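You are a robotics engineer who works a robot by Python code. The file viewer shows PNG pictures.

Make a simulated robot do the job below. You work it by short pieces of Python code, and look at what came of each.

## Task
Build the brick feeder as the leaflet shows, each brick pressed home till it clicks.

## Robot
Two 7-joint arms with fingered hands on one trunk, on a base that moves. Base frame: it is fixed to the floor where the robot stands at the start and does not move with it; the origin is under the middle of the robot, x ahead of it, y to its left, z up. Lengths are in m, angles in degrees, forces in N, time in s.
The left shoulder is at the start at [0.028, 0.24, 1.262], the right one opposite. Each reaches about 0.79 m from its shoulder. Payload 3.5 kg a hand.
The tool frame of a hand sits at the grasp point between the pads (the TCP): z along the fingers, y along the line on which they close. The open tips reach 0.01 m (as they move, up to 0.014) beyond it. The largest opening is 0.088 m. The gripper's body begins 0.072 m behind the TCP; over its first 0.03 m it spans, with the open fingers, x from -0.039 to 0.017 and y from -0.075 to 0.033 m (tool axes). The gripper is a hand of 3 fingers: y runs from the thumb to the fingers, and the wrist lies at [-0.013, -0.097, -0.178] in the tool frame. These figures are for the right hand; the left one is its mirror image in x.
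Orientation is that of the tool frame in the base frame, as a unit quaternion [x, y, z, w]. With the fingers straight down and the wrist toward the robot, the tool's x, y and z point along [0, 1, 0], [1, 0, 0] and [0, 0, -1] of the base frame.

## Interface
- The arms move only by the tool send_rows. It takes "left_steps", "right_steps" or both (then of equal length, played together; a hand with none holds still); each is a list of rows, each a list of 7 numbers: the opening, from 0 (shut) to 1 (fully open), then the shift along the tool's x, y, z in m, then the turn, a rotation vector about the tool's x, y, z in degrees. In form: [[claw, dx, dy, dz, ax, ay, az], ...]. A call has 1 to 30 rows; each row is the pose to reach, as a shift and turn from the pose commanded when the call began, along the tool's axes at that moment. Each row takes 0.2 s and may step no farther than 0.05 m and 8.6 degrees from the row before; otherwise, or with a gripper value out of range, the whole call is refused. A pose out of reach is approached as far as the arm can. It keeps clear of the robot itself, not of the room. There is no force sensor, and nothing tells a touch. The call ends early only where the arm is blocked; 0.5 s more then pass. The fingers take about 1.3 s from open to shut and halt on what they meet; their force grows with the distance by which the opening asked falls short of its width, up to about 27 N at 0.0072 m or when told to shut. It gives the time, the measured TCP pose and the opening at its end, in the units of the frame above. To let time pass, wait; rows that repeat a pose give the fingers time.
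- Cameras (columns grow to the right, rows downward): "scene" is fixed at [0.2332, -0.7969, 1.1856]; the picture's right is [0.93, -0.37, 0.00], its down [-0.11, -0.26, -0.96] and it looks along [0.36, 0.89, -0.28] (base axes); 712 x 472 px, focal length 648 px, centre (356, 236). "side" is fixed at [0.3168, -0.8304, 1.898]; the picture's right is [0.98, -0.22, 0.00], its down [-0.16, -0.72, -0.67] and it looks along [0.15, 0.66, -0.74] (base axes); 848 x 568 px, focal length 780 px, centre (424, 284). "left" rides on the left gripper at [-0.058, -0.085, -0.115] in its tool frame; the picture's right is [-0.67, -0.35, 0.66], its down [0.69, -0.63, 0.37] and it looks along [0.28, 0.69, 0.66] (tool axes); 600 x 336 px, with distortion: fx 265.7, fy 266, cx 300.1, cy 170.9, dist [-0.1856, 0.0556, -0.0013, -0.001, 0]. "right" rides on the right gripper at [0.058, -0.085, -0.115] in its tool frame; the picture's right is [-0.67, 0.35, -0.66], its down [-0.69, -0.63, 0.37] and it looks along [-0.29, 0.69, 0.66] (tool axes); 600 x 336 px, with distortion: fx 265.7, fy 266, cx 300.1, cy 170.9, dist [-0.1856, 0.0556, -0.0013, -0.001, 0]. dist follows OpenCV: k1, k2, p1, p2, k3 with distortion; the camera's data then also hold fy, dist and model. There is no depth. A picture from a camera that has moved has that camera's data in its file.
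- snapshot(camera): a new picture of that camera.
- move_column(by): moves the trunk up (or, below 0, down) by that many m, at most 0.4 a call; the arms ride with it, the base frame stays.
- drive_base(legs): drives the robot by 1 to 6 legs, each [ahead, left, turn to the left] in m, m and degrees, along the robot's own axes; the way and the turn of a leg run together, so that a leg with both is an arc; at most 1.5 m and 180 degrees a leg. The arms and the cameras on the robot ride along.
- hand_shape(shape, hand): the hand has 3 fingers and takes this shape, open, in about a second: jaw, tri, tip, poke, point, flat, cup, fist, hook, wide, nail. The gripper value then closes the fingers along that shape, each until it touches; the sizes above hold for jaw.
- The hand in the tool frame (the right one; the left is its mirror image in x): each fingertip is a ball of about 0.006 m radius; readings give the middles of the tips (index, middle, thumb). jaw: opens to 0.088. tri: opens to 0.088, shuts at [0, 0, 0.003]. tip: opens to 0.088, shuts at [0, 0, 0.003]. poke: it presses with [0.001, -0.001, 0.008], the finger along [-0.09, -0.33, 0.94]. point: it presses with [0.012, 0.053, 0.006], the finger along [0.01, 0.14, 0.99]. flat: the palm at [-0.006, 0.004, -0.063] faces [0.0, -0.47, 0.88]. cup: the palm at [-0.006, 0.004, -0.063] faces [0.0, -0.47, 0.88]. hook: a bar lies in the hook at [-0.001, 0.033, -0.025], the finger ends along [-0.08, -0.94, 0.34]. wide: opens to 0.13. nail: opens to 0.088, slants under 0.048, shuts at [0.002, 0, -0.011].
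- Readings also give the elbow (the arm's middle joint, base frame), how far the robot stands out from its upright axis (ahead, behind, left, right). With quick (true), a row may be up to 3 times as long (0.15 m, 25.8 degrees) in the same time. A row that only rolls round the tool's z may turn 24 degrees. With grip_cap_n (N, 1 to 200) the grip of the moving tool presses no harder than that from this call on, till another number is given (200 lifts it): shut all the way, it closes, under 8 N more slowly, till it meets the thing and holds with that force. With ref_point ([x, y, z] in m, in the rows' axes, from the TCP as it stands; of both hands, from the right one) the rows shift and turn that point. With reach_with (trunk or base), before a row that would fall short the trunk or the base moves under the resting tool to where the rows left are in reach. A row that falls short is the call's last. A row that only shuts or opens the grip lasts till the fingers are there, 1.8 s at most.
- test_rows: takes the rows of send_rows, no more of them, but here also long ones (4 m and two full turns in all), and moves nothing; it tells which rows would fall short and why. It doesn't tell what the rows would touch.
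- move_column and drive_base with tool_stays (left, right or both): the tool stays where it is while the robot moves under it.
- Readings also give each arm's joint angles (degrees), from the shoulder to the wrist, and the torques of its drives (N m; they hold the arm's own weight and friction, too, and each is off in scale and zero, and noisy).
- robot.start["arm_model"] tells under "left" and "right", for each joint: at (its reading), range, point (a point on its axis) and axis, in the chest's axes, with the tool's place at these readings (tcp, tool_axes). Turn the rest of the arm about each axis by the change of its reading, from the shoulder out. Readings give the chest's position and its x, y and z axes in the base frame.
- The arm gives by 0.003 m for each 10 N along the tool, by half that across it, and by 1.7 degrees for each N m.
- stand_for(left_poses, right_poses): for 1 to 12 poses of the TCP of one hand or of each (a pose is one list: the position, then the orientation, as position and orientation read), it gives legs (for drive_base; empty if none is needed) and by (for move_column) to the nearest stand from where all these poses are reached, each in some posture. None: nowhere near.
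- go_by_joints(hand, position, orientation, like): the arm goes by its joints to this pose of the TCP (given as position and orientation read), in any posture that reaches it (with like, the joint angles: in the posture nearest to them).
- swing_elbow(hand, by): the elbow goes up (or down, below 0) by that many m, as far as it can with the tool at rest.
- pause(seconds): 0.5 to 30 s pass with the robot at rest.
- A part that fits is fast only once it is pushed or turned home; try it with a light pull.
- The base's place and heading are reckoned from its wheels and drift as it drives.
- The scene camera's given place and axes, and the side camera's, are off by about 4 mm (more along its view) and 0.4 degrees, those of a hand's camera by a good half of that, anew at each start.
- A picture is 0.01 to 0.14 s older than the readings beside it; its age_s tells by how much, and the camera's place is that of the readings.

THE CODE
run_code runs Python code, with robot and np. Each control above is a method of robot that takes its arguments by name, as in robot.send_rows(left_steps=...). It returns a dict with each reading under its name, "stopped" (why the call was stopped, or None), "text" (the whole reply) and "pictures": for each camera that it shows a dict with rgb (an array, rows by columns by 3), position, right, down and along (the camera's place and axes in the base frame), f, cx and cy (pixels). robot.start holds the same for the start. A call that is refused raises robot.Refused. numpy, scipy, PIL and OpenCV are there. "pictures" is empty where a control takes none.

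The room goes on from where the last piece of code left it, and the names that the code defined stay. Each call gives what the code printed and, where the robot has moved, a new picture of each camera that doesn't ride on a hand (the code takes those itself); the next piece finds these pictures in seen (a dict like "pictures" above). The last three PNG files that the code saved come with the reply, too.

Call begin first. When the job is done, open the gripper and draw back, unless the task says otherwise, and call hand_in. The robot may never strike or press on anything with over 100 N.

Request:
begin()

```text
The code runs in /workdir/runs/start0.
clock: 0.0
left_position: [0.3961, 0.0808, 1.0245]
left_orientation: [0.707, 0.707, 0.0, -0.001]
left_grip_width: 0.0878
left_shape: jaw
left_fingertips: [[-0.005, 0.0487, 0.0019], [0.0087, 0.0497, 0.0028], [-0.0008, -0.0502, 0.0015]]
left_joint angles: [19.9, -7.7, -21.1, 127.5, 39.3, -144.3, 73.7]
left_joint torques: [5.48, -3.16, -0.53, 4.61, -0.04, 0.24, 0.05]
left_elbow: [0.1326, 0.1827, 0.988]
right_position: [0.3744, -0.2764, 1.0561]
right_orientation: [0.707, 0.707, 0.0, -0.001]
right_grip_width: 0.0877
right_shape: jaw
right_fingertips: [[0.0051, 0.0494, 0.0015], [-0.0083, 0.0497, 0.0027], [0.0013, -0.0498, 0.0011]]
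right_joint angles: [14.9, 32.2, 3.6, 140.3, 87.5, -144.1, 83.5]
right_joint torques: [6.23, 5.38, 2.27, 2.22, -0.04, 0.1, -0.02]
right_elbow: [0.1185, -0.3972, 1.0243]
trunk travel left (down, up): [-0.337, 0.118]
robot x, y, heading: [-0.0045, -0.0023, -0.0]
stands out: [0.46, 0.23, 0.304, 0.469]
chest position: [-0.017, -0.0008, 1.2622]
chest axes: [[0.9992, 0.0, -0.0398], [0.0, 1.0, 0.001], [0.0398, -0.001, 0.9992]]
at 0 s; pictures: scene, side
```

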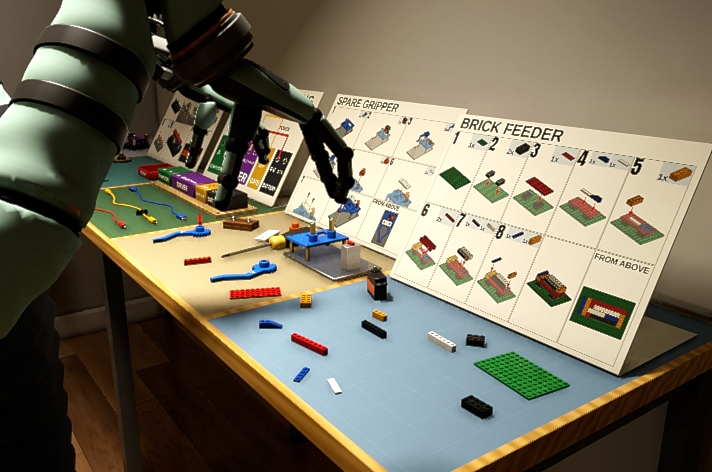

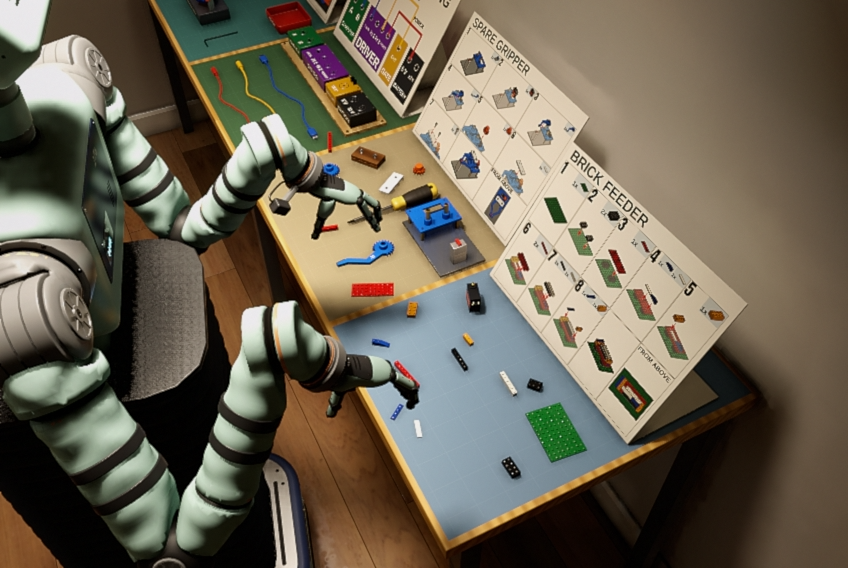

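```python
import numpy as np, cv2, time
from PIL import Image
print(robot.start.keys())
print(robot.start["arm_model"])
for c in ["left","right"]:
    r=robot.snapshot(camera=c)
    p=r["pictures"][c]
    print({k:v for k,v in p.items() if k!='rgb'})
    Image.fromarray(p["rgb"]).resize((1200,672),Image.LANCZOS).save(f"{c}.png")
p=robot.start["pictures"]["scene"]
print({k:v for k,v in p.items() if k!='rgb'})
Image.fromarray(p["rgb"]).crop((380,100,712,380)).resize((1328,1120),Image.LANCZOS).save("leaf.png")
print(r["text"])
import os; print(os.listdir('.'))
```

```text
dict_keys(['stopped', 'text', 'clock', 'left_position', 'left_orientation', 'left_grip_width', 'left_shape', 'left_fingertips', 'left_joint angles', 'left_joint torques', 'left_elbow', 'right_position', 'right_orientation', 'right_grip_width', 'right_shape', 'right_fingertips', 'right_joint angles', 'right_joint torques', 'right_elbow', 'trunk travel left (down, up)', 'robot x, y, heading', 'stands out', 'chest position', 'chest axes', 'pictures', 'arm_model'])
{'left': {'at': [19.86, -7.7, -21.1, 127.54, 39.32, -144.34, 73.67], 'range': [[-66.0, 170.0], [-23.0, 147.0], [-147.0, 147.0], [2.0, 144.0], [-164.0, 164.0], [-164.0, 164.0], [-172.0, 172.0]], 'point': [[0.0382, 0.1742, 0.001], [0.045, 0.2413, 0.002], [0.0729, 0.2276, -0.0828], [0.162, 0.1829, -0.2707], [0.2262, 0.1475, -0.2089], [0.3168, 0.0964, -0.0446], [0.3516, 0.0964, -0.0872]], 'axis': [[0.0004, -0.9556, -0.2946], [0.94, -0.1001, 0.326], [-0.3095, 0.1509, 0.9388], [-0.4721, -0.8814, -0.014], [-0.4659, 0.2629, -0.8449], [-0.9599, -0.2437, -0.1385], [-0.633, 0.0006, 0.7742]], 'slides': [False, False, False, False, False, False, False], 'tcp': [0.4206, 0.0836, -0.2185], 'tool_axes': [[0.0, 1.0, -0.0008], [0.9992, 0.0, 0.0396], [0.0396, -0.0008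, -0.9992]]}, 'right': {'at': [14.91, 32.17, 3.65, 140.25, 87.53, -144.06, 83.48], 'range': [[-66.0, 170.0], [-23.0, 147.0], [-147.0, 147.0], [2.0, 144.0], [-164.0, 164.0], [-164.0, 164.0], [-172.0, 172.0]], 'point': [[0.0382, -0.1718, 0.0013], [0.0433, -0.239, 0.002], [0.0659, -0.2863, -0.0716], [0.1462, -0.396, -0.2352], [0.2107, -0.3671, -0.1703], [0.2927, -0.2861, -0.0138], [0.3275, -0.2861, -0.0564]], 'axis': [[-0.0005, -0.9551, 0.2964], [-0.966, -0.0762, -0.2471], [0.2497, -0.5236, -0.8146], [-0.1286, -0.8517, 0.508], [0.4216, 0.4167, 0.8053], [0.9826, -0.0983, 0.1575], [0.633, -0.0008, -0.7741]], 'slides': [False, False, False, False, False, False, False], 'tcp': [0.3965, -0.2736, -0.1876], 'tool_axes': [[0.0001, 1.0, -0.0009], [0.9992, -0.0001, 0.0396], [0.0396, -0.0009, -0.9992]]}}
{'position': array([0.3126, 0.0237, 1.1413]), 'right': array([-0.3498, -0.6693, -0.6555]), 'down': array([-0.6298,  0.686 , -0.3644]), 'along': array([ 0.6936,  0.2853, -0.6614]), 'f': 265.7, 'cx': 300.1, 'cy': 170.9, 'fy': 266.0, 'dist': array([-0.1856,  0.0556, -0.0013, -0.001 ,  0.    ]), 'model': 'radial', 'age_s': 0.065}
{'position': array([ 0.29  , -0.2177,  1.1722]), 'right': array([ 0.3493, -0.6706,  0.6544]), 'down': array([-0.6303, -0.685 , -0.3654]), 'along': array([ 0.6933, -0.2849, -0.662 ]), 'f': 265.7, 'cx': 300.1, 'cy': 170.9, 'fy': 266.0, 'dist': array([-0.1856,  0.0556, -0.0013, -0.001 ,  0.    ]), 'model': 'radial', 'age_s': 0.093}
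{'position': array([ 0.2332, -0.7969,  1.1856]), 'right': array([ 0.928 , -0.3727,  0.    ]), 'down': array([-0.1061, -0.2643, -0.9586]), 'along': array([ 0.3572,  0.8895, -0.2848]), 'f': 648.4, 'cx': 356.0, 'cy': 236.0, 'age_s': 0.08}
taken
['now.json', '.link', 'leaf.png', '.new', '.mark', '.shown', 'printed.txt', 'left.png', 'pics', 'right.png']
at 0 s; pictures: left.png, right.png, leaf.png
```

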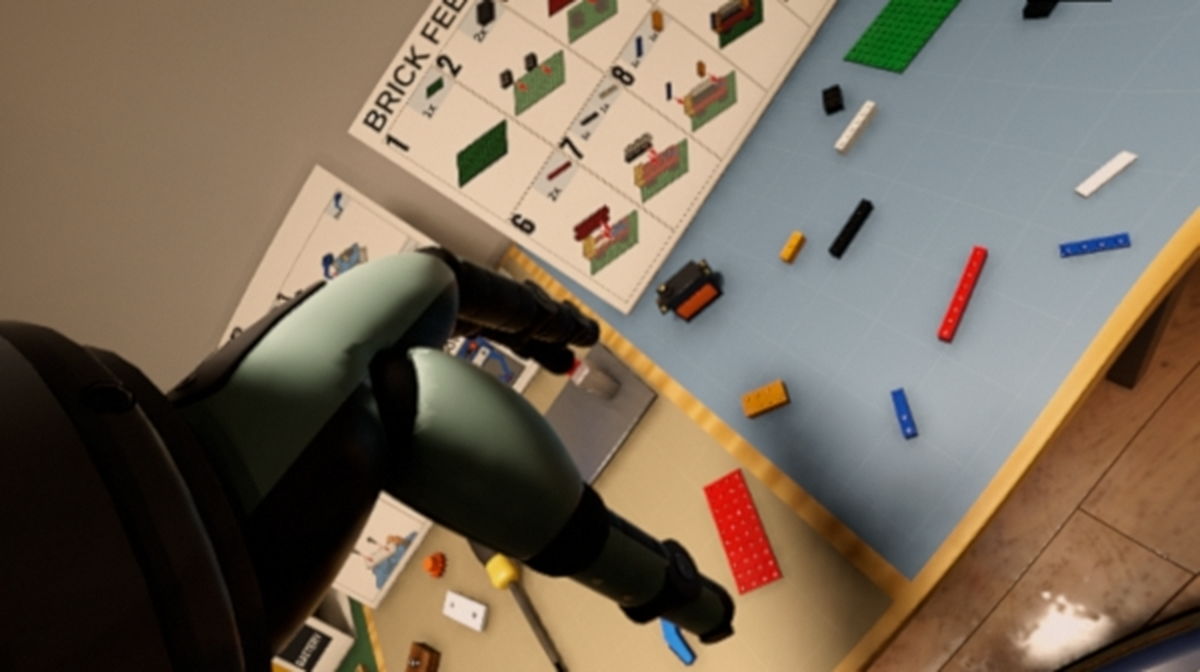

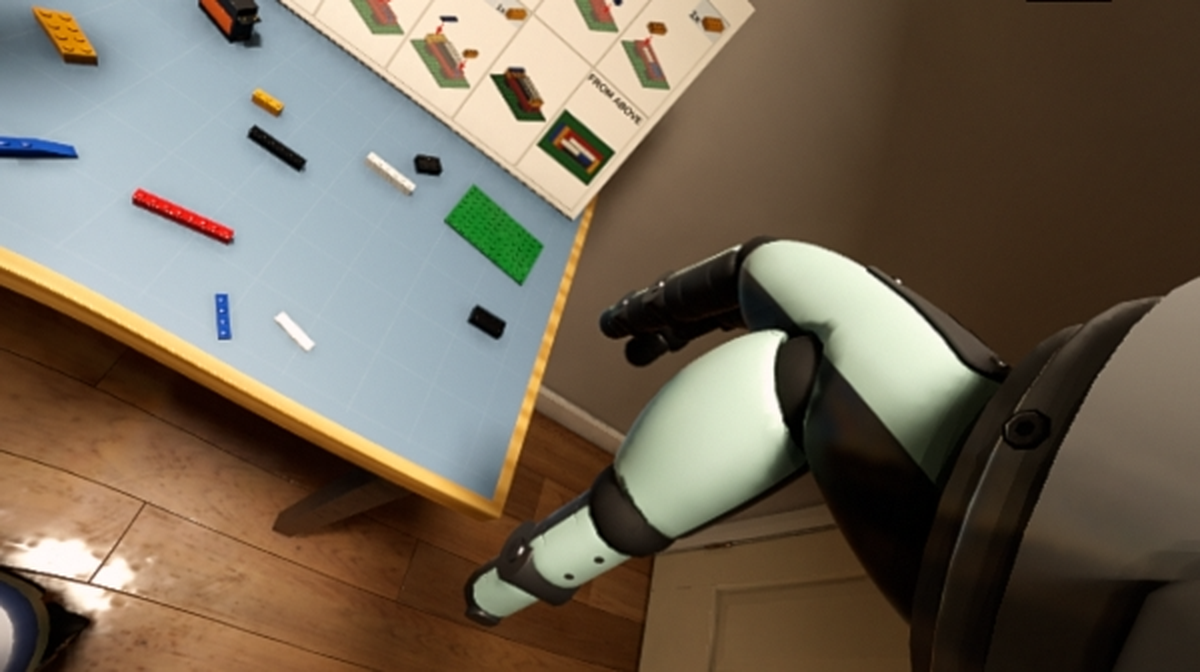

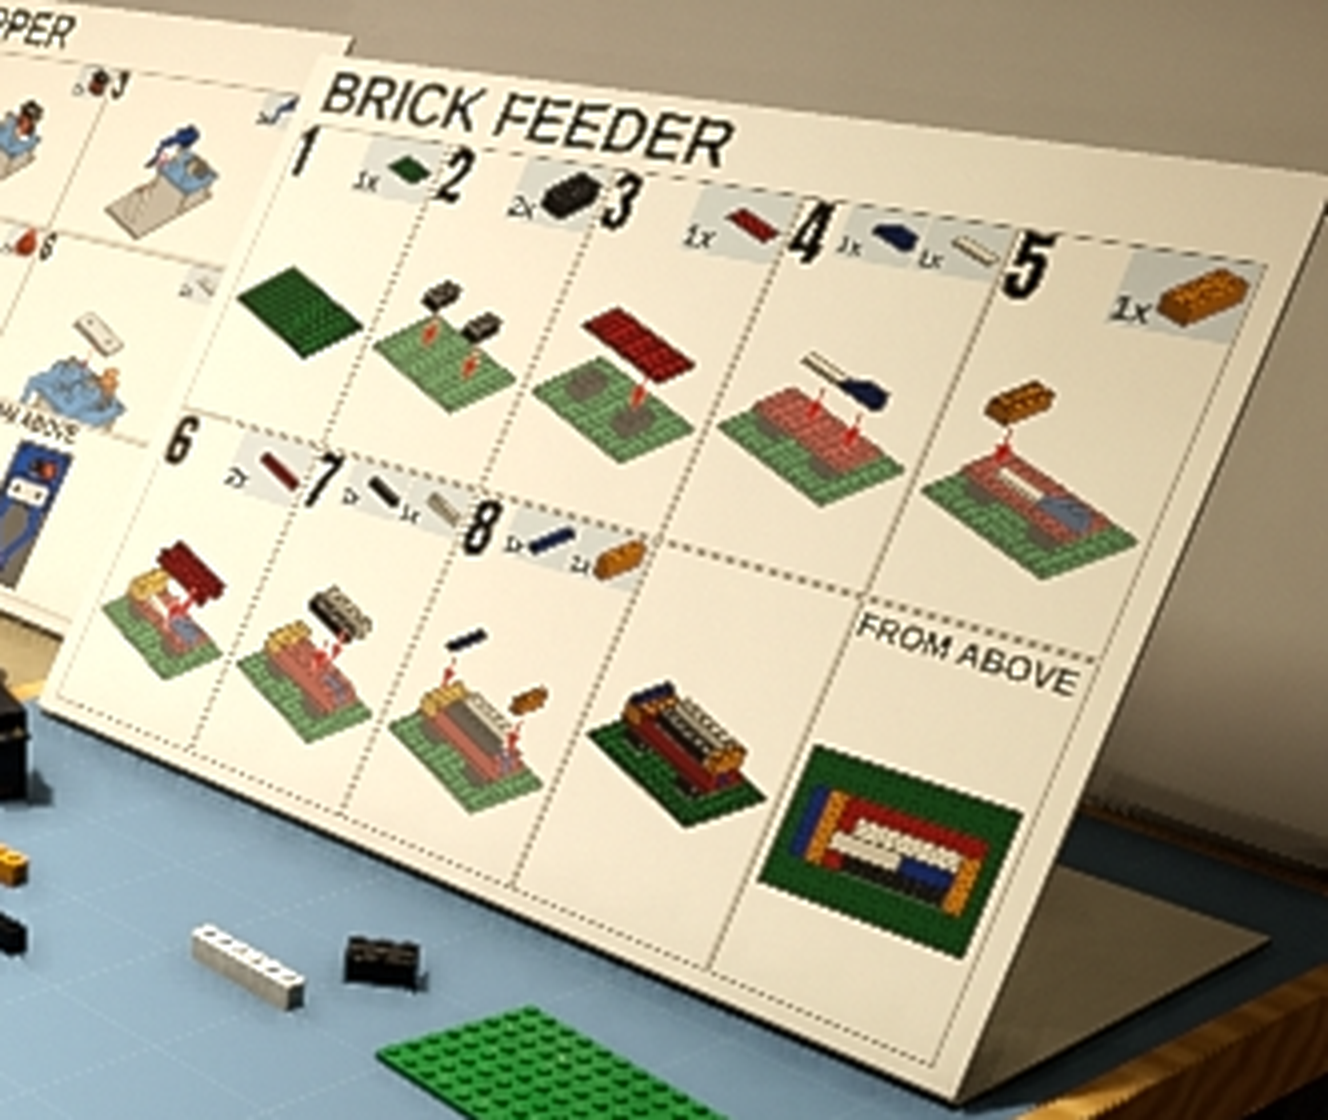

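```python
lib = r'''
import numpy as np, cv2, time
from PIL import Image, ImageDraw
from scipy.spatial.transform import Rotation as Rot
def camR(p): return np.array([p['right'],p['down'],p['along']],float).T
def camK(p): return np.array([[p['f'],0,p['cx']],[0,p.get('fy',p['f']),p['cy']],[0,0,1.]])
def camD(p): return np.array(p.get('dist',np.zeros(5)),float)
def proj(p,X):
    X=np.atleast_2d(np.array(X,float))
    Xc=(X-p['position'])@camR(p)
    x=Xc[:,0]/Xc[:,2]; y=Xc[:,1]/Xc[:,2]
    k1,k2,p1,p2,k3=camD(p); r2=x*x+y*y; f=1+k1*r2+k2*r2*r2+k3*r2**3
    xd=x*f+2*p1*x*y+p2*(r2+2*x*x); yd=y*f+p1*(r2+2*y*y)+2*p2*x*y
    K=camK(p)
    return np.stack([K[0,0]*xd+K[0,2],K[1,1]*yd+K[1,2]],1)
def ray(p,uv):
    uv=np.array(uv,float).reshape(-1,1,2)
    n=cv2.undistortPointsIter(uv,camK(p),camD(p),None,None,(cv2.TERM_CRITERIA_COUNT|cv2.TERM_CRITERIA_EPS,100,1e-9)).reshape(-1,2)
    d=np.c_[n,np.ones(len(n))]@camR(p).T
    return d/np.linalg.norm(d,axis=1)[:,None]
def onz(p,uv,z):
    d=ray(p,uv); t=(z-p['position'][2])/d[:,2]
    return p['position']+d*t[:,None]
def tri(obs):
    A=np.zeros((3,3));b=np.zeros(3)
    for p,uv in obs:
        d=ray(p,uv)[0]; M=np.eye(3)-np.outer(d,d); A+=M; b+=M@p['position']
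    X=np.linalg.solve(A,b)
    return X,[np.round(proj(p,X)[0]-np.array(uv),1) for p,uv in obs]
def rect(p,O,U,V,W,H,res,interp=cv2.INTER_CUBIC):
    # image of plane: pixel (i,j) -> O+U*i*res+V*j*res
    ii,jj=np.meshgrid(np.arange(W),np.arange(H))
    X=np.array(O)+ii.reshape(-1,1)*res*np.array(U)+jj.reshape(-1,1)*res*np.array(V)
    uv=proj(p,X).astype(np.float32)
    Xc=(X-p['position'])@camR(p)
    bad=(Xc[:,2]<=0)|((Xc[:,0]**2+Xc[:,1]**2)>(2.0*Xc[:,2])**2)
    uv[bad]=-100
    return cv2.remap(p['rgb'],uv[:,0].reshape(H,W),uv[:,1].reshape(H,W),interp)
def save(img,name,s=1):
    im=Image.fromarray(np.ascontiguousarray(img))
    if s!=1: im=im.resize((int(im.width*s),int(im.height*s)),Image.BICUBIC)
    im.save(name)
def crop(p,box,s,name=None,gamma=1.0,grid=0):
    img=p['rgb'] if isinstance(p,dict) else p
    x0,y0,x1,y1=box
    a=img[y0:y1,x0:x1]
    if gamma!=1: a=(255*(a/255.)**gamma).astype(np.uint8)
    im=Image.fromarray(np.ascontiguousarray(a)); im=im.resize((im.width*s,im.height*s),Image.BICUBIC)
    if grid:
        d=ImageDraw.Draw(im)
        for x in range((x0//grid+1)*grid,x1,grid):
            X=(x-x0+0.5)*s; d.line([X,0,X,8],fill=(255,255,0)); d.text((X+2,8),str(x),fill=(255,255,0))
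        for y in range((y0//grid+1)*grid,y1,grid):
            Y=(y-y0+0.5)*s; d.line([0,Y,8,Y],fill=(255,255,0)); d.text((10,Y-5),str(y),fill=(255,255,0))
    if name: im.save(name)
    return im
'''
open('lib.py','w').write(lib); exec(lib)
np.set_printoptions(precision=4,suppress=True,linewidth=150)
S=robot.start["pictures"]["scene"]; D=robot.start["pictures"]["side"]
pairs={'plate corner L':((474,362),(526,412)),'plate far':((513,351),(560,403)),'plate R':((570,384),(587,449)),'plate near':((529,399),(552,462)),
'leaf BL':((391,278),(490,275)),'leaf BR':((619,375),(629,443)),'leaf TL':((460,113),(574,142)),'leaf TR':((712,143),(747,306)),'tile':((334,385),(418,428)),'red plate':((255,293),(373,290))}
for k,(a,b) in pairs.items():
    print(k,*tri([(S,a),(D,b)]))
crop(S,(180,230,600,440),3,'a.png',grid=20)
crop(D,(310,230,650,500),4,'b.png',grid=20)
```

```text
plate corner L [ 0.6389 -0.1764  0.8067] [array([-1. , -0.2]), array([0.7, 0.3])]
plate far [ 0.6983 -0.1736  0.8094] [array([-0.9, -0.2]), array([0.6, 0.3])]
plate R [ 0.7121 -0.265   0.8075] [array([-1.7, -0.5]), array([1.1, 0.7])]
plate near [ 0.6504 -0.2729  0.8055] [array([-1. , -0.3]), array([0.7, 0.4])]
leaf BL [0.667  0.1318 0.8083] [array([-1.4, -0.2]), array([1.2, 0.4])]
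leaf BR [ 0.7811 -0.2692  0.8071] [array([-1.4, -0.4]), array([0.9, 0.6])]
leaf TL [0.8083 0.1667 1.073 ] [array([-0.6, -0.1]), array([0.6, 0.2])]
leaf TR [ 0.915  -0.2371  1.0717] [array([-0.7, -0.1]), array([0.5, 0.3])]
tile [ 0.4584 -0.1666  0.8074] [array([-0.5, -0. ]), array([0.4, 0.1])]
red plate [0.4401 0.143  0.8103] [array([0., 0.]), array([-0.,  0.])]
at 0 s; pictures: a.png, b.png
```

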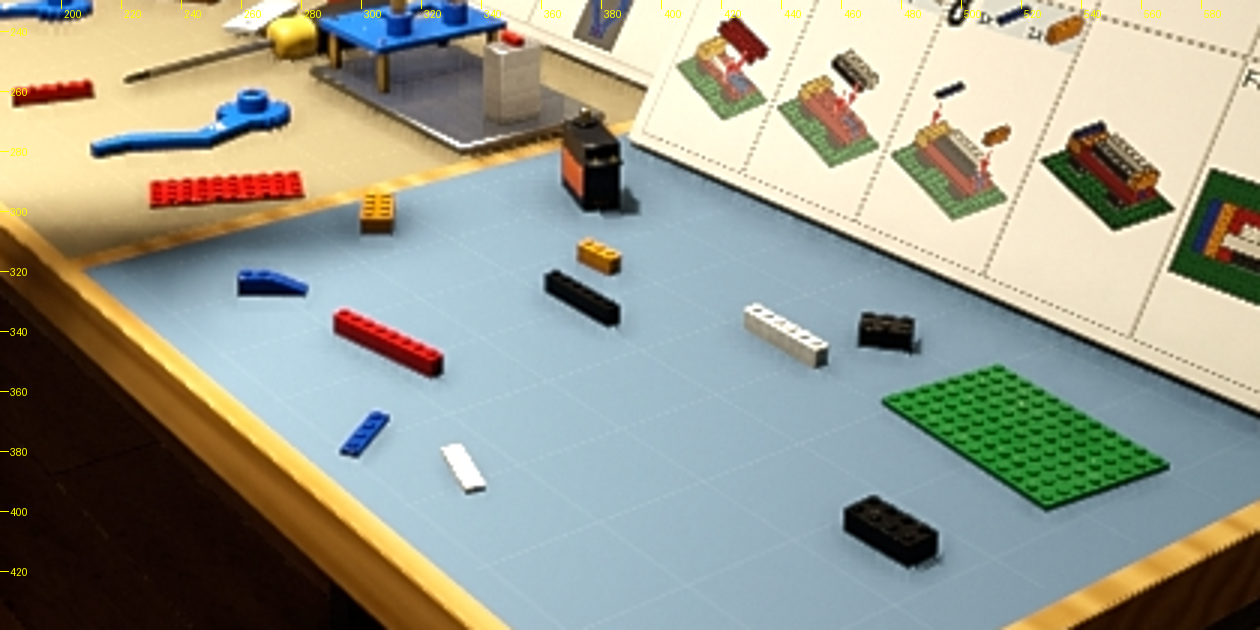

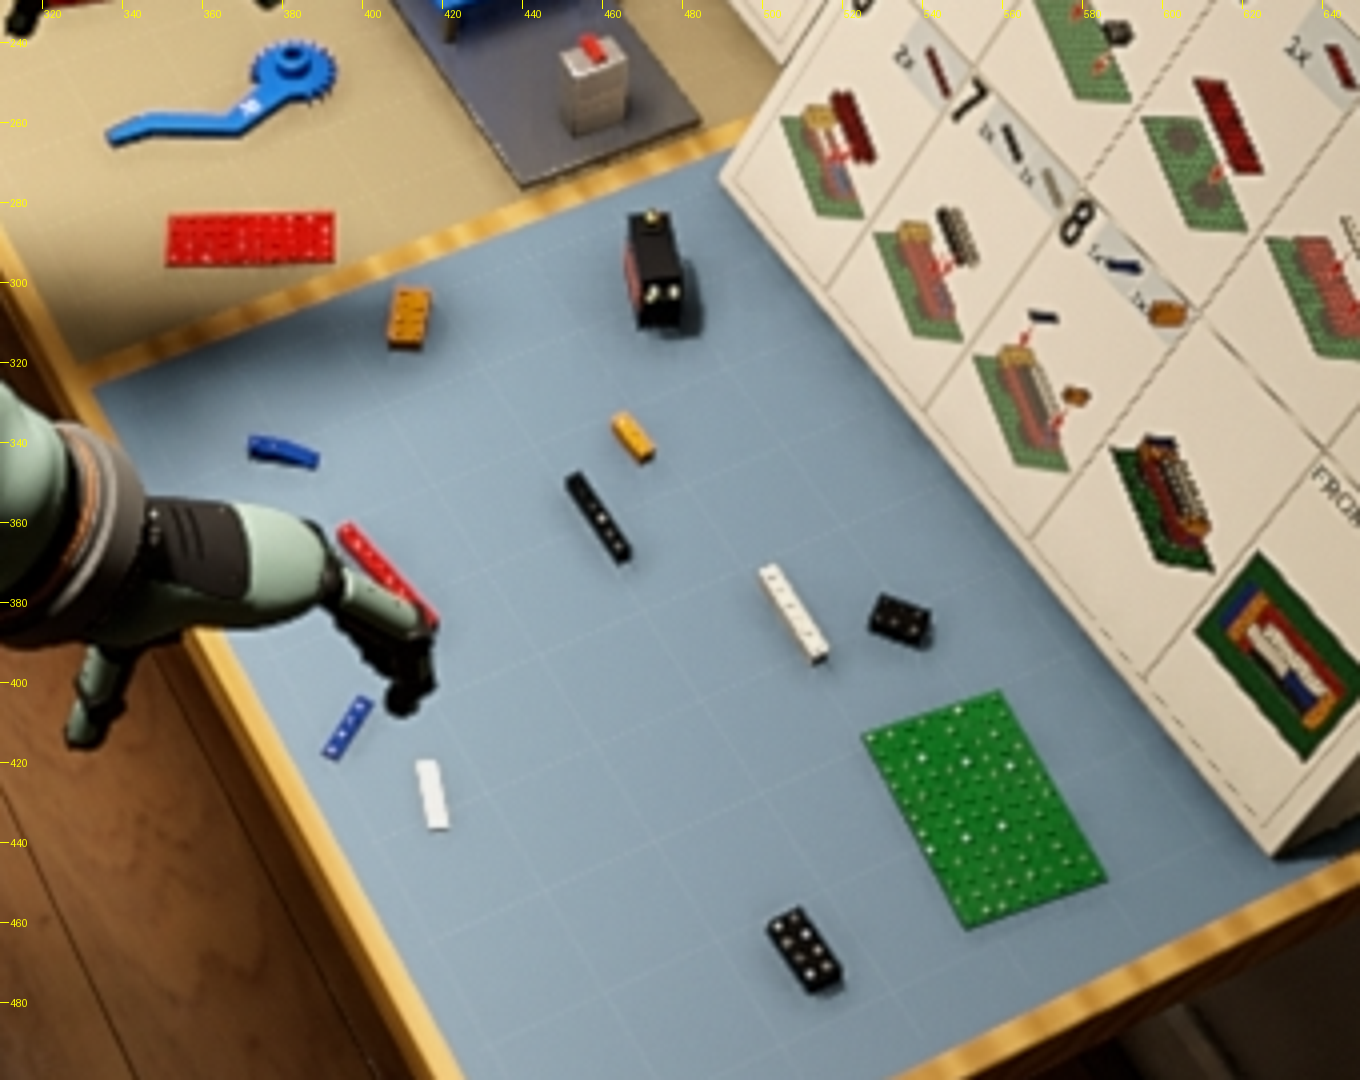

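```python
lib2 = r'''
R0=np.array([[0,1,0],[1,0,0],[0,0,-1.]])
def Rz(a): return Rot.from_euler('z',a,degrees=True).as_matrix()
def Ry(a): return Rot.from_euler('y',a,degrees=True).as_matrix()
def Rx(a): return Rot.from_euler('x',a,degrees=True).as_matrix()
def Rd(yaw): return Rz(yaw)@R0
def quat(R): return Rot.from_matrix(R).as_quat().tolist()
ST={'r':None,'grip':{'left':1.0,'right':1.0},'cmd':{}}
def upd(r):
    if 'right_position' in r: ST['r']=r
    return r
def pose(h):
    r=ST['r']; return np.array(r[h+'_position'],float),Rot.from_quat(r[h+'_orientation']).as_matrix()
def resync(h=None):
    for k in (['left','right'] if h is None else [h]): ST['cmd'][k]=pose(k)
def mkrows(h,P,R,g=None,step=0.03,astep=7.0,nmin=1):
    p0,Ra=ST['cmd'][h]
    if g is None: g=ST['grip'][h]
    d=Ra.T@(np.array(P)-p0); rv=Rot.from_matrix(Ra.T@R).as_rotvec(degrees=True)
    n=int(max(nmin,np.ceil(np.linalg.norm(d)/step-1e-6),np.ceil(np.linalg.norm(rv)/astep-1e-6)))
    return [[float(g)]+list(map(float,d*i/n))+list(map(float,rv*i/n)) for i in range(1,n+1)]
def show(h):
    p,R=pose(h); r=ST['r']; pc,Rc=ST['cmd'][h]
    print(h,'pos',p,'err mm',np.round((p-pc)*1000,1),'rot err',np.round(Rot.from_matrix(R@Rc.T).as_rotvec(degrees=True),2),'w',r[h+'_grip_width'],'q',r[h+'_joint angles'],'stopped',r.get('stopped'))
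def mv(h,P=None,R=None,g=None,step=0.03,astep=7.0,hold=0,nmin=1,v=True,**kw):
    p0,Ra=ST['cmd'][h]
    P=p0.copy() if P is None else np.array(P,float); R=Ra if R is None else R
    if g is not None: ST['grip'][h]=g
    while True:
        p0,Ra=ST['cmd'][h]
        rows=mkrows(h,P,R,None,step,astep,nmin)
        more=len(rows)+hold>30
        if more: rows=rows[:min(30,max(1,len(rows)-1))]
        else: rows=rows+[rows[-1]]*hold
        r=upd(robot.send_rows(**{h+'_steps':rows},**kw))
        l=np.array(rows[-1]); ST['cmd'][h]=(p0+Ra@l[1:4],Ra@Rot.from_rotvec(l[4:7],degrees=True).as_matrix())
        if r['stopped']:
            print('STOPPED',r['stopped']); show(h); resync(h); return r
        if not more: break
    if v: show(h)
    return r
def tst(h,P,R):
    return robot.test_rows(**{h+'_steps':[mkrows(h,P,R)[-1]]})['text']
PICS=[]
def snap(c):
    r=robot.snapshot(camera=c); p=dict(r['pictures'][c]); p['cam']=c
    if c in('left','right'):
        p['tp'],p['tR']=pose(c); p['tips']=np.array(ST['r'][c+'_fingertips']); p['cmd']=ST['cmd'][c]
    p['id']=len(PICS); PICS.append(p); return p
AM=robot.start['arm_model']
def chest():
    r=ST['r']; return np.array(r['chest position']),np.array(r['chest axes']).T
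def fk(h,q,ch=None):
    m=AM[h]; R=np.eye(3); t=np.zeros(3); pts=[];axs=[]
    for i in range(7):
        a=np.array(m['axis'][i]); a=a/np.linalg.norm(a); pt=np.array(m['point'][i])
        pts.append(R@pt+t); axs.append(R@a)
        Ri=Rot.from_rotvec(a*np.radians(q[i]-m['at'][i])).as_matrix()
        t=R@(pt-Ri@pt)+t; R=R@Ri
    P=R@np.array(m['tcp'])+t; Rt=R@np.array(m['tool_axes']).T
    c,Rc=chest() if ch is None else ch
    return c+Rc@P,Rc@Rt,c+np.array(pts)@Rc.T,np.array(axs)@Rc.T
from scipy.optimize import least_squares
def ik(h,P,R,q0=None,ch=None,w=1e-4):
    rg=np.array(AM[h]['range']); q0=np.array(ST['r'][h+'_joint angles'] if q0 is None else q0,float)
    q0=np.clip(q0,rg[:,0]+2.01,rg[:,1]-2.01)
    def f(q):
        p,Rr,_,_=fk(h,q,ch)
        return np.r_[p-P,0.2*Rot.from_matrix(Rr@R.T).as_rotvec(),w*np.radians(q-q0)]
    s=least_squares(f,q0,bounds=(rg[:,0]+2,rg[:,1]-2),x_scale=30)
    return s.x,np.linalg.norm(s.fun[:6])
'''
open('lib2.py','w').write(lib2); exec(lib2)
upd(robot.start); resync()
for h in ['left','right']:
    print(fk(h,ST['r'][h+'_joint angles'])[:3], pose(h))
for P in [(0.675,-0.22,0.82),(0.675,-0.22,0.9),(0.55,-0.1,0.82),(0.44,0.14,0.82)]:
    for yaw in [-45,0,45,90]:
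        q,e=ik('right',np.array(P),Rd(yaw)); print(P,yaw,np.round(q),round(e,4))
print(robot.stand_for(right_poses=[[0.675,-0.22,0.82]+quat(Rd(y)) for y in (0,45,90)]+[[0.44,0.14,0.82]+quat(Rd(90))]))
```

```text
(array([0.3948, 0.0828, 1.0273]), array([[-0.0005,  1.    ,  0.0001],
       [ 1.    ,  0.0004, -0.0003],
       [-0.0003,  0.0001, -1.    ]]), array([[0.0212, 0.1734, 1.2619],
       [0.0281, 0.2405, 1.2627],
       [0.0526, 0.2269, 1.1768],
       [0.1343, 0.1823, 0.9855],
       [0.2009, 0.1469, 1.0447],
       [0.2979, 0.0955, 1.2052],
       [0.331 , 0.0955, 1.1612]])) (array([0.3961, 0.0808, 1.0245]), array([[ 0.    ,  1.    , -0.0014],
       [ 1.    ,  0.    ,  0.0014],
       [ 0.0014, -0.0014, -1.    ]]))
(array([ 0.3716, -0.2742,  1.0587]), array([[-0.0002,  1.    ,  0.0001],
       [ 1.    ,  0.0001, -0.0014],
       [-0.0014,  0.0001, -1.    ]]), array([[ 0.0212, -0.1726,  1.2618],
       [ 0.0263, -0.2398,  1.2622],
       [ 0.046 , -0.2871,  1.1878],
       [ 0.1197, -0.3967,  1.021 ],
       [ 0.1867, -0.3677,  1.0833],
       [ 0.2747, -0.2867,  1.2365],
       [ 0.3078, -0.2867,  1.1925]])) (array([ 0.3744, -0.2764,  1.0561]), array([[ 0.    ,  1.    , -0.0014],
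       [ 1.    ,  0.    ,  0.0014],
       [ 0.0014, -0.0014, -1.    ]]))
(0.675, -0.22, 0.82) -45 [ 68.   9. -88.  11.  67. -52.  99.] 0.0299
(0.675, -0.22, 0.82) 0 [ 65.  15. -86.  11.  94. -27.  23.] 0.0127
(0.675, -0.22, 0.82) 45 [ 65.   9.  86.  11. -10. -51. -67.] 0.0404
(0.675, -0.22, 0.82) 90 [ 62.  16.  -2.  11.  77. -72. -87.] 0.0865
(0.675, -0.22, 0.9) -45 [ 75.  11. -86.  11.  76. -64.  95.] 0.0043
(0.675, -0.22, 0.9) 0 [ 56.  20. -25.  39.  44. -58.  33.] 0.0
(0.675, -0.22, 0.9) 45 [ 71.  12.  84.  11.  -9. -63. -56.] 0.0158
(0.675, -0.22, 0.9) 90 [ 71.  23. -61.  11. 137. -76. -81.] 0.0652
(0.55, -0.1, 0.82) -45 [ 46.   5. -41.  54.  26. -99. 121.] 0.0
(0.55, -0.1, 0.82) 0 [ 36.  15. -38.  70.  27. -71.  65.] 0.0
(0.55, -0.1, 0.82) 45 [ 36.  12. -21.  62.  58. -65. -11.] 0.0
(0.55, -0.1, 0.82) 90 [ 64.  11. -58.  11. 131. -75. -78.] 0.0015
(0.44, 0.14, 0.82) -45 [ 69. -21. -90.  32.  70. -97. 154.] 0.0205
(0.44, 0.14, 0.82) 0 [ 45. -12. -59.  54.  20. -84.  98.] 0.0
(0.44, 0.14, 0.82) 45 [ 40.  -5. -50.  63.  34. -61.  32.] 0.0
(0.44, 0.14, 0.82) 90 [ 47. -13. -26.  41.  65. -72. -42.] 0.0
{'stopped': None, 'text': 'legs: [[0.075, -0.075, 0.0]]\nby: -0.3', 'legs': [[0.075, -0.075, 0.0]], 'by': -0.3, 'pictures': {}}
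at 0 s; pictures: scene, side
```

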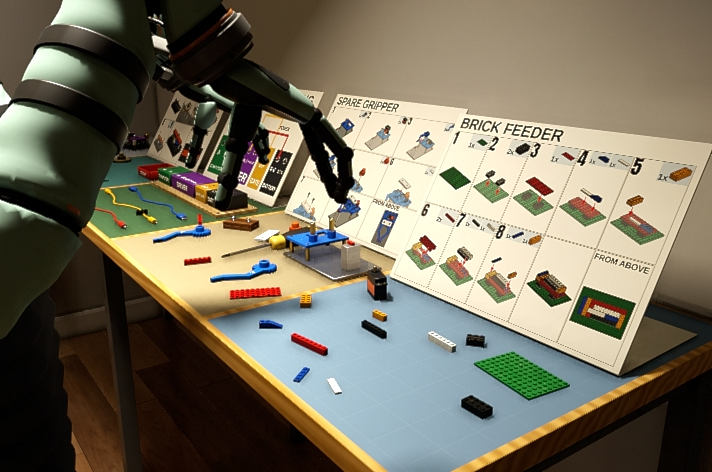

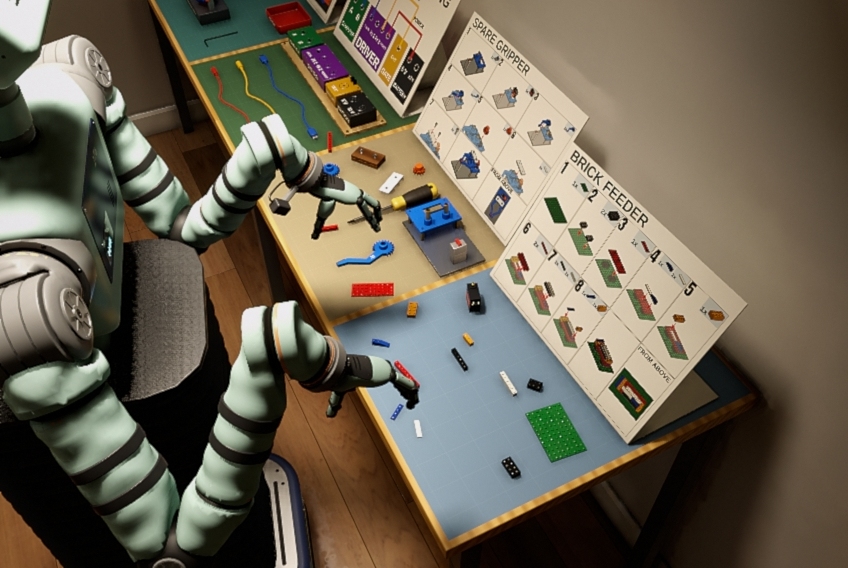

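```python
print(onz(D,[(327,325),(449,548),(757,398),(262,200)],0.812))
BL=np.array([0.667,0.1318,0.8083]);BR=np.array([0.7811,-0.2692,0.8071]);TL=np.array([0.8083,0.1667,1.073]);TR=np.array([0.915,-0.2371,1.0717])
LU=(BR-BL+TR-TL); LU/=np.linalg.norm(LU); LV=(BL-TL+BR-TR); LV-=LU*(LU@LV); LV/=np.linalg.norm(LV); LN=np.cross(LU,LV)
print(LU,LV,LN)
LO=TL.copy()
save(rect(S,LO-0.01*LU-0.01*LV,LU,LV,1100,800,0.0004),'a.png')
CAMT={'right':np.array([0.058,-0.085,-0.115]),'left':np.array([-0.058,-0.085,-0.115])}
pr=robot.snapshot(camera='right')['pictures']['right']; P,R=pose('right')
print(R.T@(pr['position']-P), R.T@camR(pr))
CAMR={'right':R.T@camR(pr)}
pl=robot.snapshot(camera='left')['pictures']['left']; P,R=pose('left')
print(R.T@(pl['position']-P), R.T@camR(pl))
CAMR['left']=R.T@camR(pl)
# candidate view poses
for pitch in (20,30,40):
  Rv=Rz(-15)@Ry(-pitch)@R0
  d=Rv.T@LN; dc=CAMR['right'].T@d
  print(pitch,d,dc[:2]/dc[2]*266+[300,171],'cam depth',d@CAMT['right'])
```

```text
[[ 0.3443  0.0765  0.812 ]
 [ 0.4574 -0.3743  0.812 ]
 [ 1.0192 -0.2376  0.812 ]
 [ 0.2591  0.4416  0.812 ]]
[ 0.2646 -0.9644 -0.003 ] [-0.4555 -0.1222 -0.8818] [ 0.85    0.2347 -0.4716]
[ 0.0589 -0.0846 -0.1159] [[-0.6697 -0.6855 -0.2858]
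 [ 0.3484 -0.6298  0.6942]
 [-0.6558  0.3653  0.6606]]
[-0.0569 -0.0837 -0.1168] [[-0.6702  0.6855  0.2844]
 [-0.3489 -0.6293  0.6945]
 [ 0.655   0.3663  0.6608]]
20 [0.4467 0.5531 0.7032] [90.5532 24.2773] cam depth -0.10198175509091946
30 [0.4467 0.4226 0.7886] [40.8157 60.8881] cam depth -0.10070481556230725
40 [0.4467 0.2793 0.85  ] [-21.7575  98.3105] cam depth -0.09558085868461436
at 0 s; pictures: a.png
```

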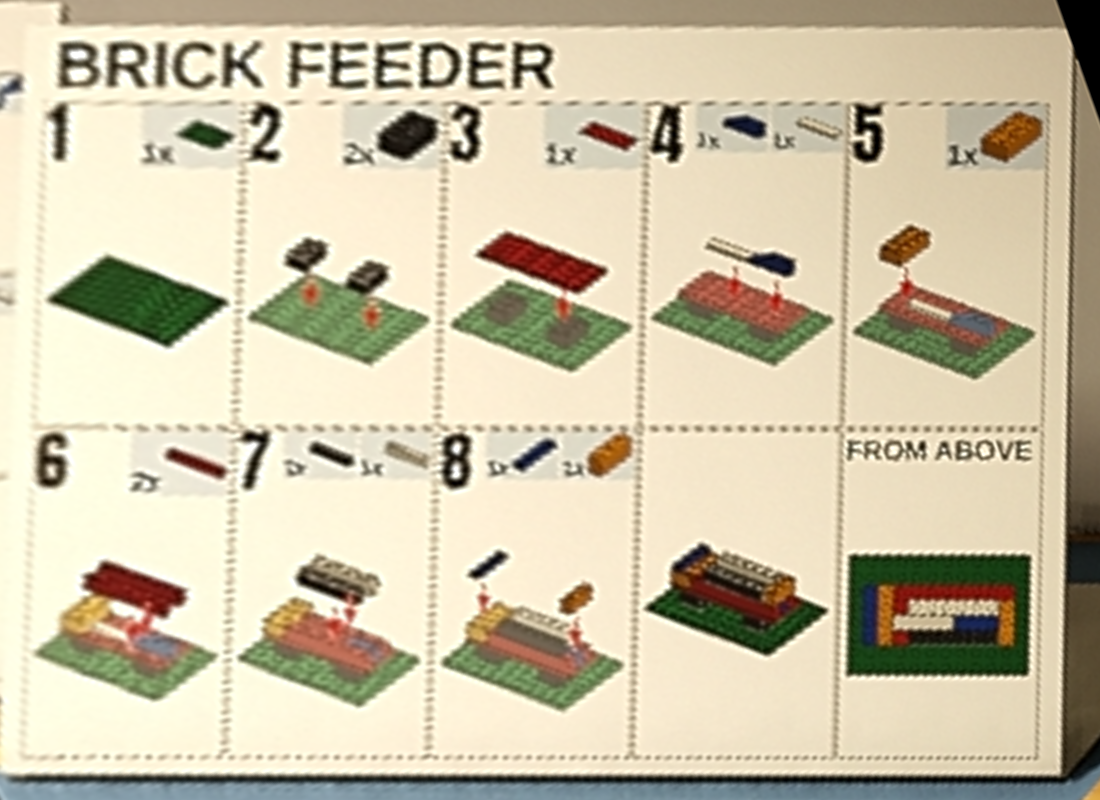

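```python
def ony(p,uv,y):
    d=ray(p,uv); t=(y-p['position'][1])/d[:,1]; return p['position']+d*t[:,None]
for y in (-0.15,-0.1,0.1,0.15):
    print(y,ony(D,[(203,365),(195,250),(205,320)],y))
print(onz(D,[(305,500),(295,468)],0.22))
print(ony(S,[(55,320),(72,420)],-0.12))
crop(D,(0,130,424,568),3,'a.png',gamma=0.6,grid=20)
crop(S,(0,130,356,472),3,'b.png',gamma=0.5,grid=20)
```

```text
-0.15 [[ 0.1651 -0.15    1.0446]
 [ 0.1997 -0.15    1.2572]
 [ 0.186  -0.15    1.1342]]
-0.1 [[ 0.154  -0.1     0.9819]
 [ 0.1911 -0.1     1.2101]
 [ 0.1764 -0.1     1.078 ]]
0.1 [[0.1094 0.1    0.7311]
 [0.1567 0.1    1.0217]
 [0.138  0.1    0.8535]]
0.15 [[0.0983 0.15   0.6684]
 [0.1481 0.15   0.9746]
 [0.1284 0.15   0.7974]]
[[0.2358 0.0604 0.22  ]
 [0.2226 0.1484 0.22  ]]
[[ 0.1757 -0.12    0.9164]
 [ 0.1782 -0.12    0.8001]]
at 0 s; pictures: a.png, b.png
```

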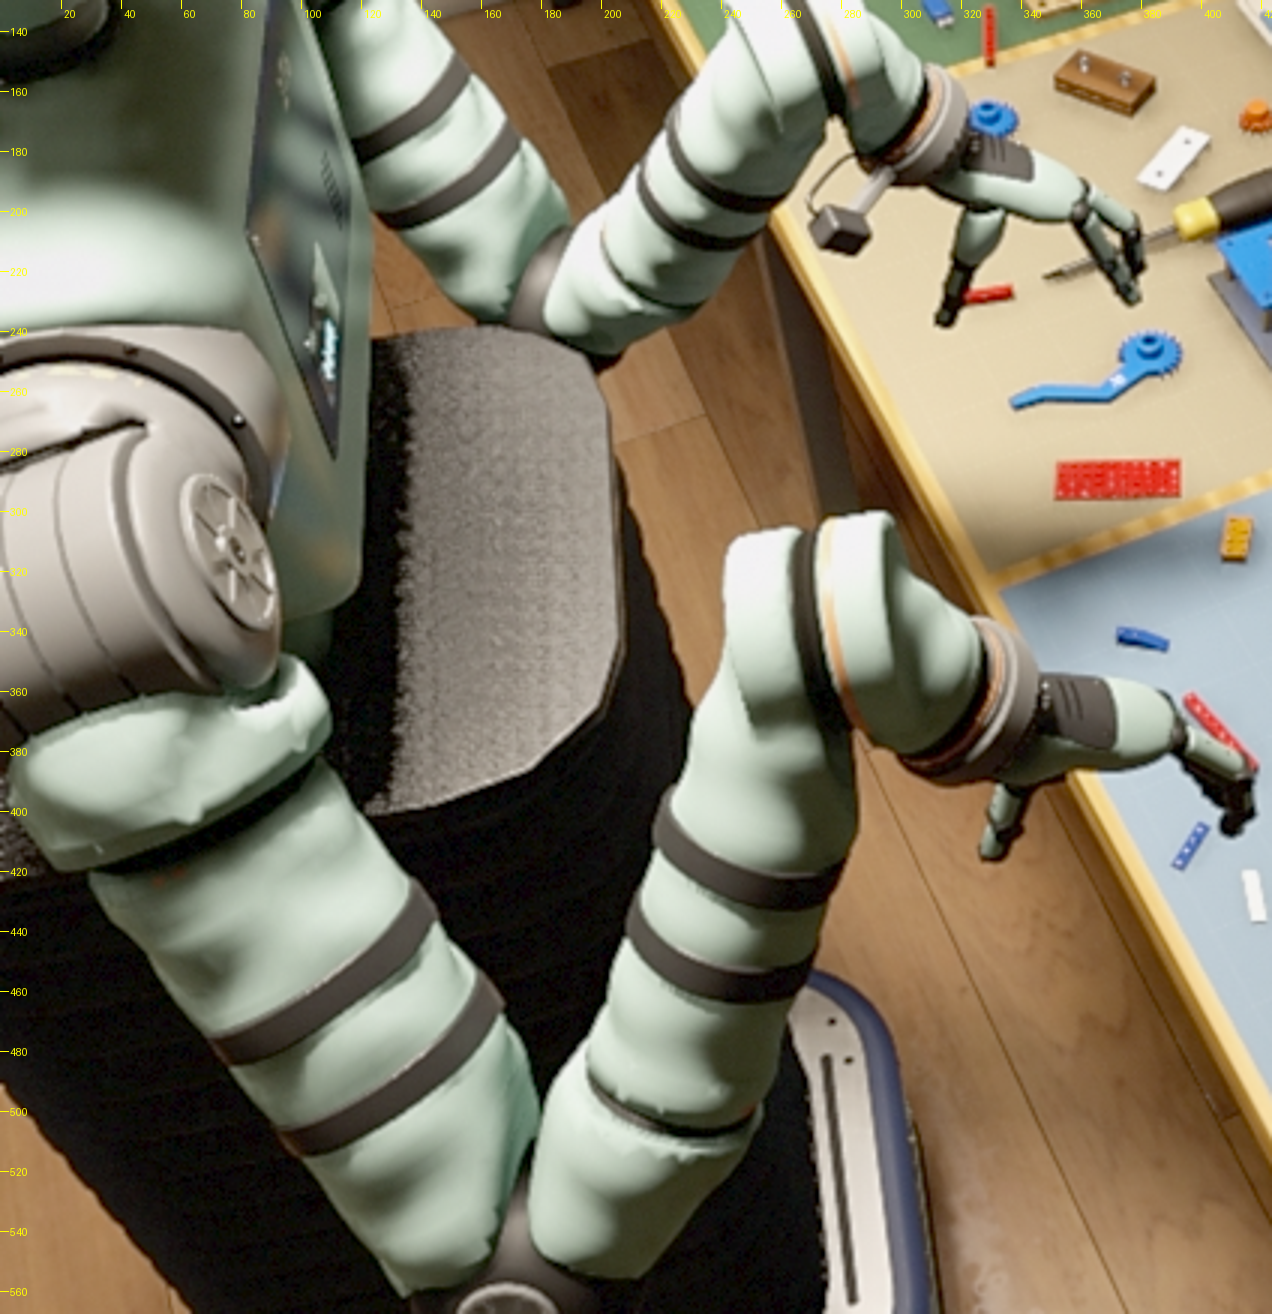

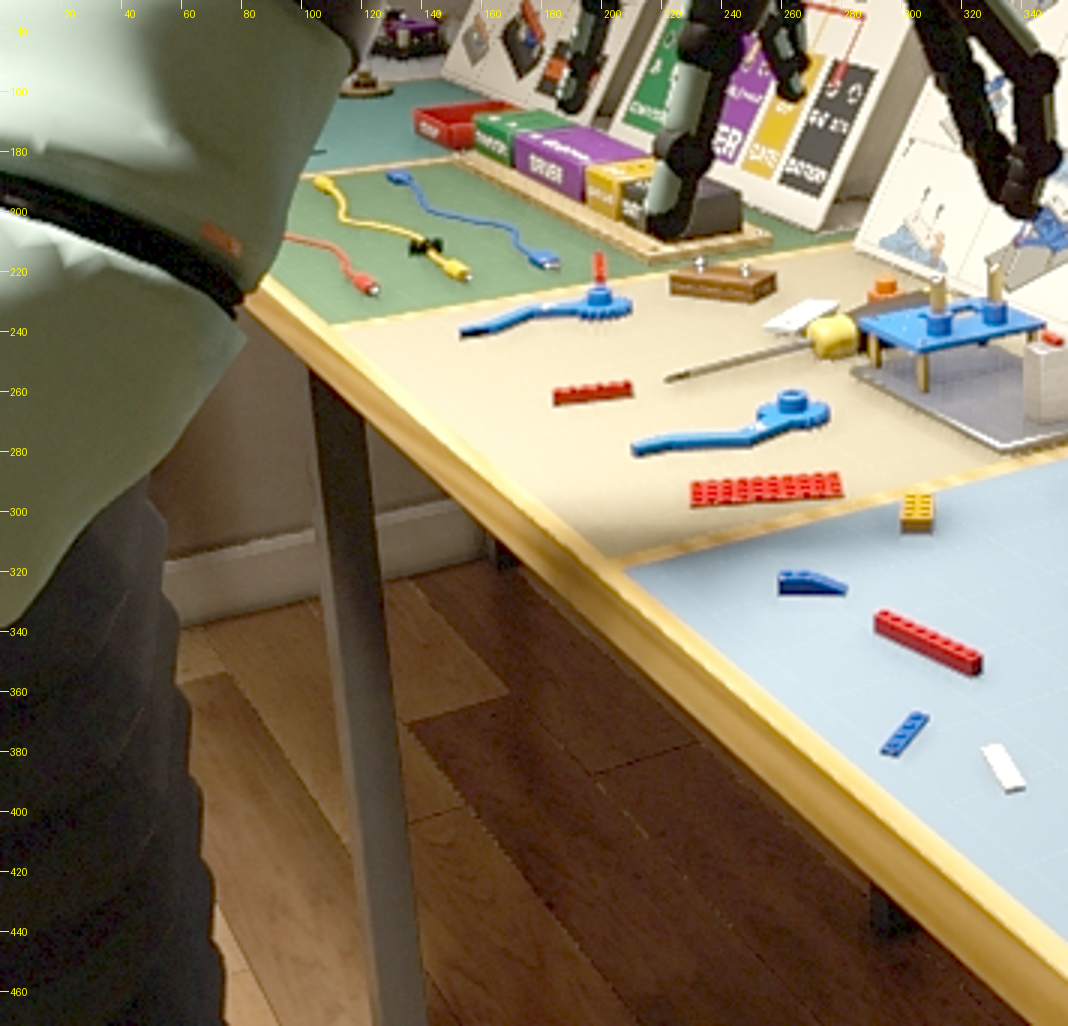

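```python
print(tst('left',(0.36,0.40,1.02),Rd(20)))
r=mv('left',(0.36,0.40,1.02),Rd(20))
p1=snap('left'); crop(p1,(0,0,600,336),2,'a.png',gamma=0.8,grid=50)
print(tst('left',(0.28,0.62,1.02),Rd(40)))
r=mv('left',(0.28,0.62,1.02),Rd(40))
p2=snap('left'); crop(p2,(0,0,600,336),2,'b.png',gamma=0.8,grid=50)
print(r['text'])
```

```text
every row is in reach
left fingertips at the last pose, as now bent (base frame): [[0.407, 0.414, 1.02], [0.403, 0.427, 1.019], [0.312, 0.385, 1.021]]
left pos [0.3616 0.4018 1.0216] err mm [1.6 1.8 1.6] rot err [-0.07 -0.09 -0.21] w 0.0878 q [4.6, 25.0, 23.5, 133.6, 70.5, -133.4, 64.8] stopped None
every row is in reach
left fingertips at the last pose, as now bent (base frame): [[0.32, 0.649, 1.019], [0.312, 0.661, 1.018], [0.241, 0.59, 1.02]]
left pos [0.2786 0.6227 1.0221] err mm [-1.4  2.7  2.1] rot err [-0.2  -0.16 -0.05] w 0.0878 q [-2.9, 34.7, 53.1, 111.5, 69.8, -117.5, 44.2] stopped None
clock: 5.6
left_position: [0.2786, 0.6227, 1.0221]
left_orientation: [0.423, 0.906, -0.001, 0.002]
left_grip_width: 0.0878
left_shape: jaw
left_fingertips: [[-0.005, 0.0487, 0.0019], [0.0087, 0.0497, 0.0028], [-0.0008, -0.0502, 0.0015]]
left_joint angles: [-2.9, 34.7, 53.1, 111.5, 69.8, -117.5, 44.2]
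left_joint torques: [1.93, 10.95, 2.37, 4.97, -0.02, 0.41, 0.06]
left_elbow: [0.0132, 0.4278, 1.0262]
right_position: [0.3736, -0.2737, 1.0572]
right_orientation: [0.707, 0.707, -0.001, 0.0]
right_grip_width: 0.0878
right_shape: jaw
right_fingertips: [[0.0051, 0.0494, 0.0015], [-0.0083, 0.0497, 0.0027], [0.0013, -0.0498, 0.0011]]
right_joint angles: [15.0, 32.2, 3.7, 140.1, 87.6, -144.0, 83.5]
right_joint torques: [6.56, 5.85, 2.4, 2.05, -0.09, 0.1, -0.01]
right_elbow: [0.1206, -0.3952, 1.0214]
left joints allow a turn about the tool's z of: [130.0, -160.0]
trunk travel left (down, up): [-0.337, 0.118]
robot x, y, heading: [-0.0045, -0.0023, -0.0]
stands out: [0.438, 0.23, 0.677, 0.467]
chest position: [-0.017, 0.0006, 1.2617]
chest axes: [[0.9992, 0.0, -0.0394], [0.0, 1.0, -0.0006], [0.0394, 0.0006, 0.9992]]
at 6 s; pictures: scene, side, a.png, b.png
```

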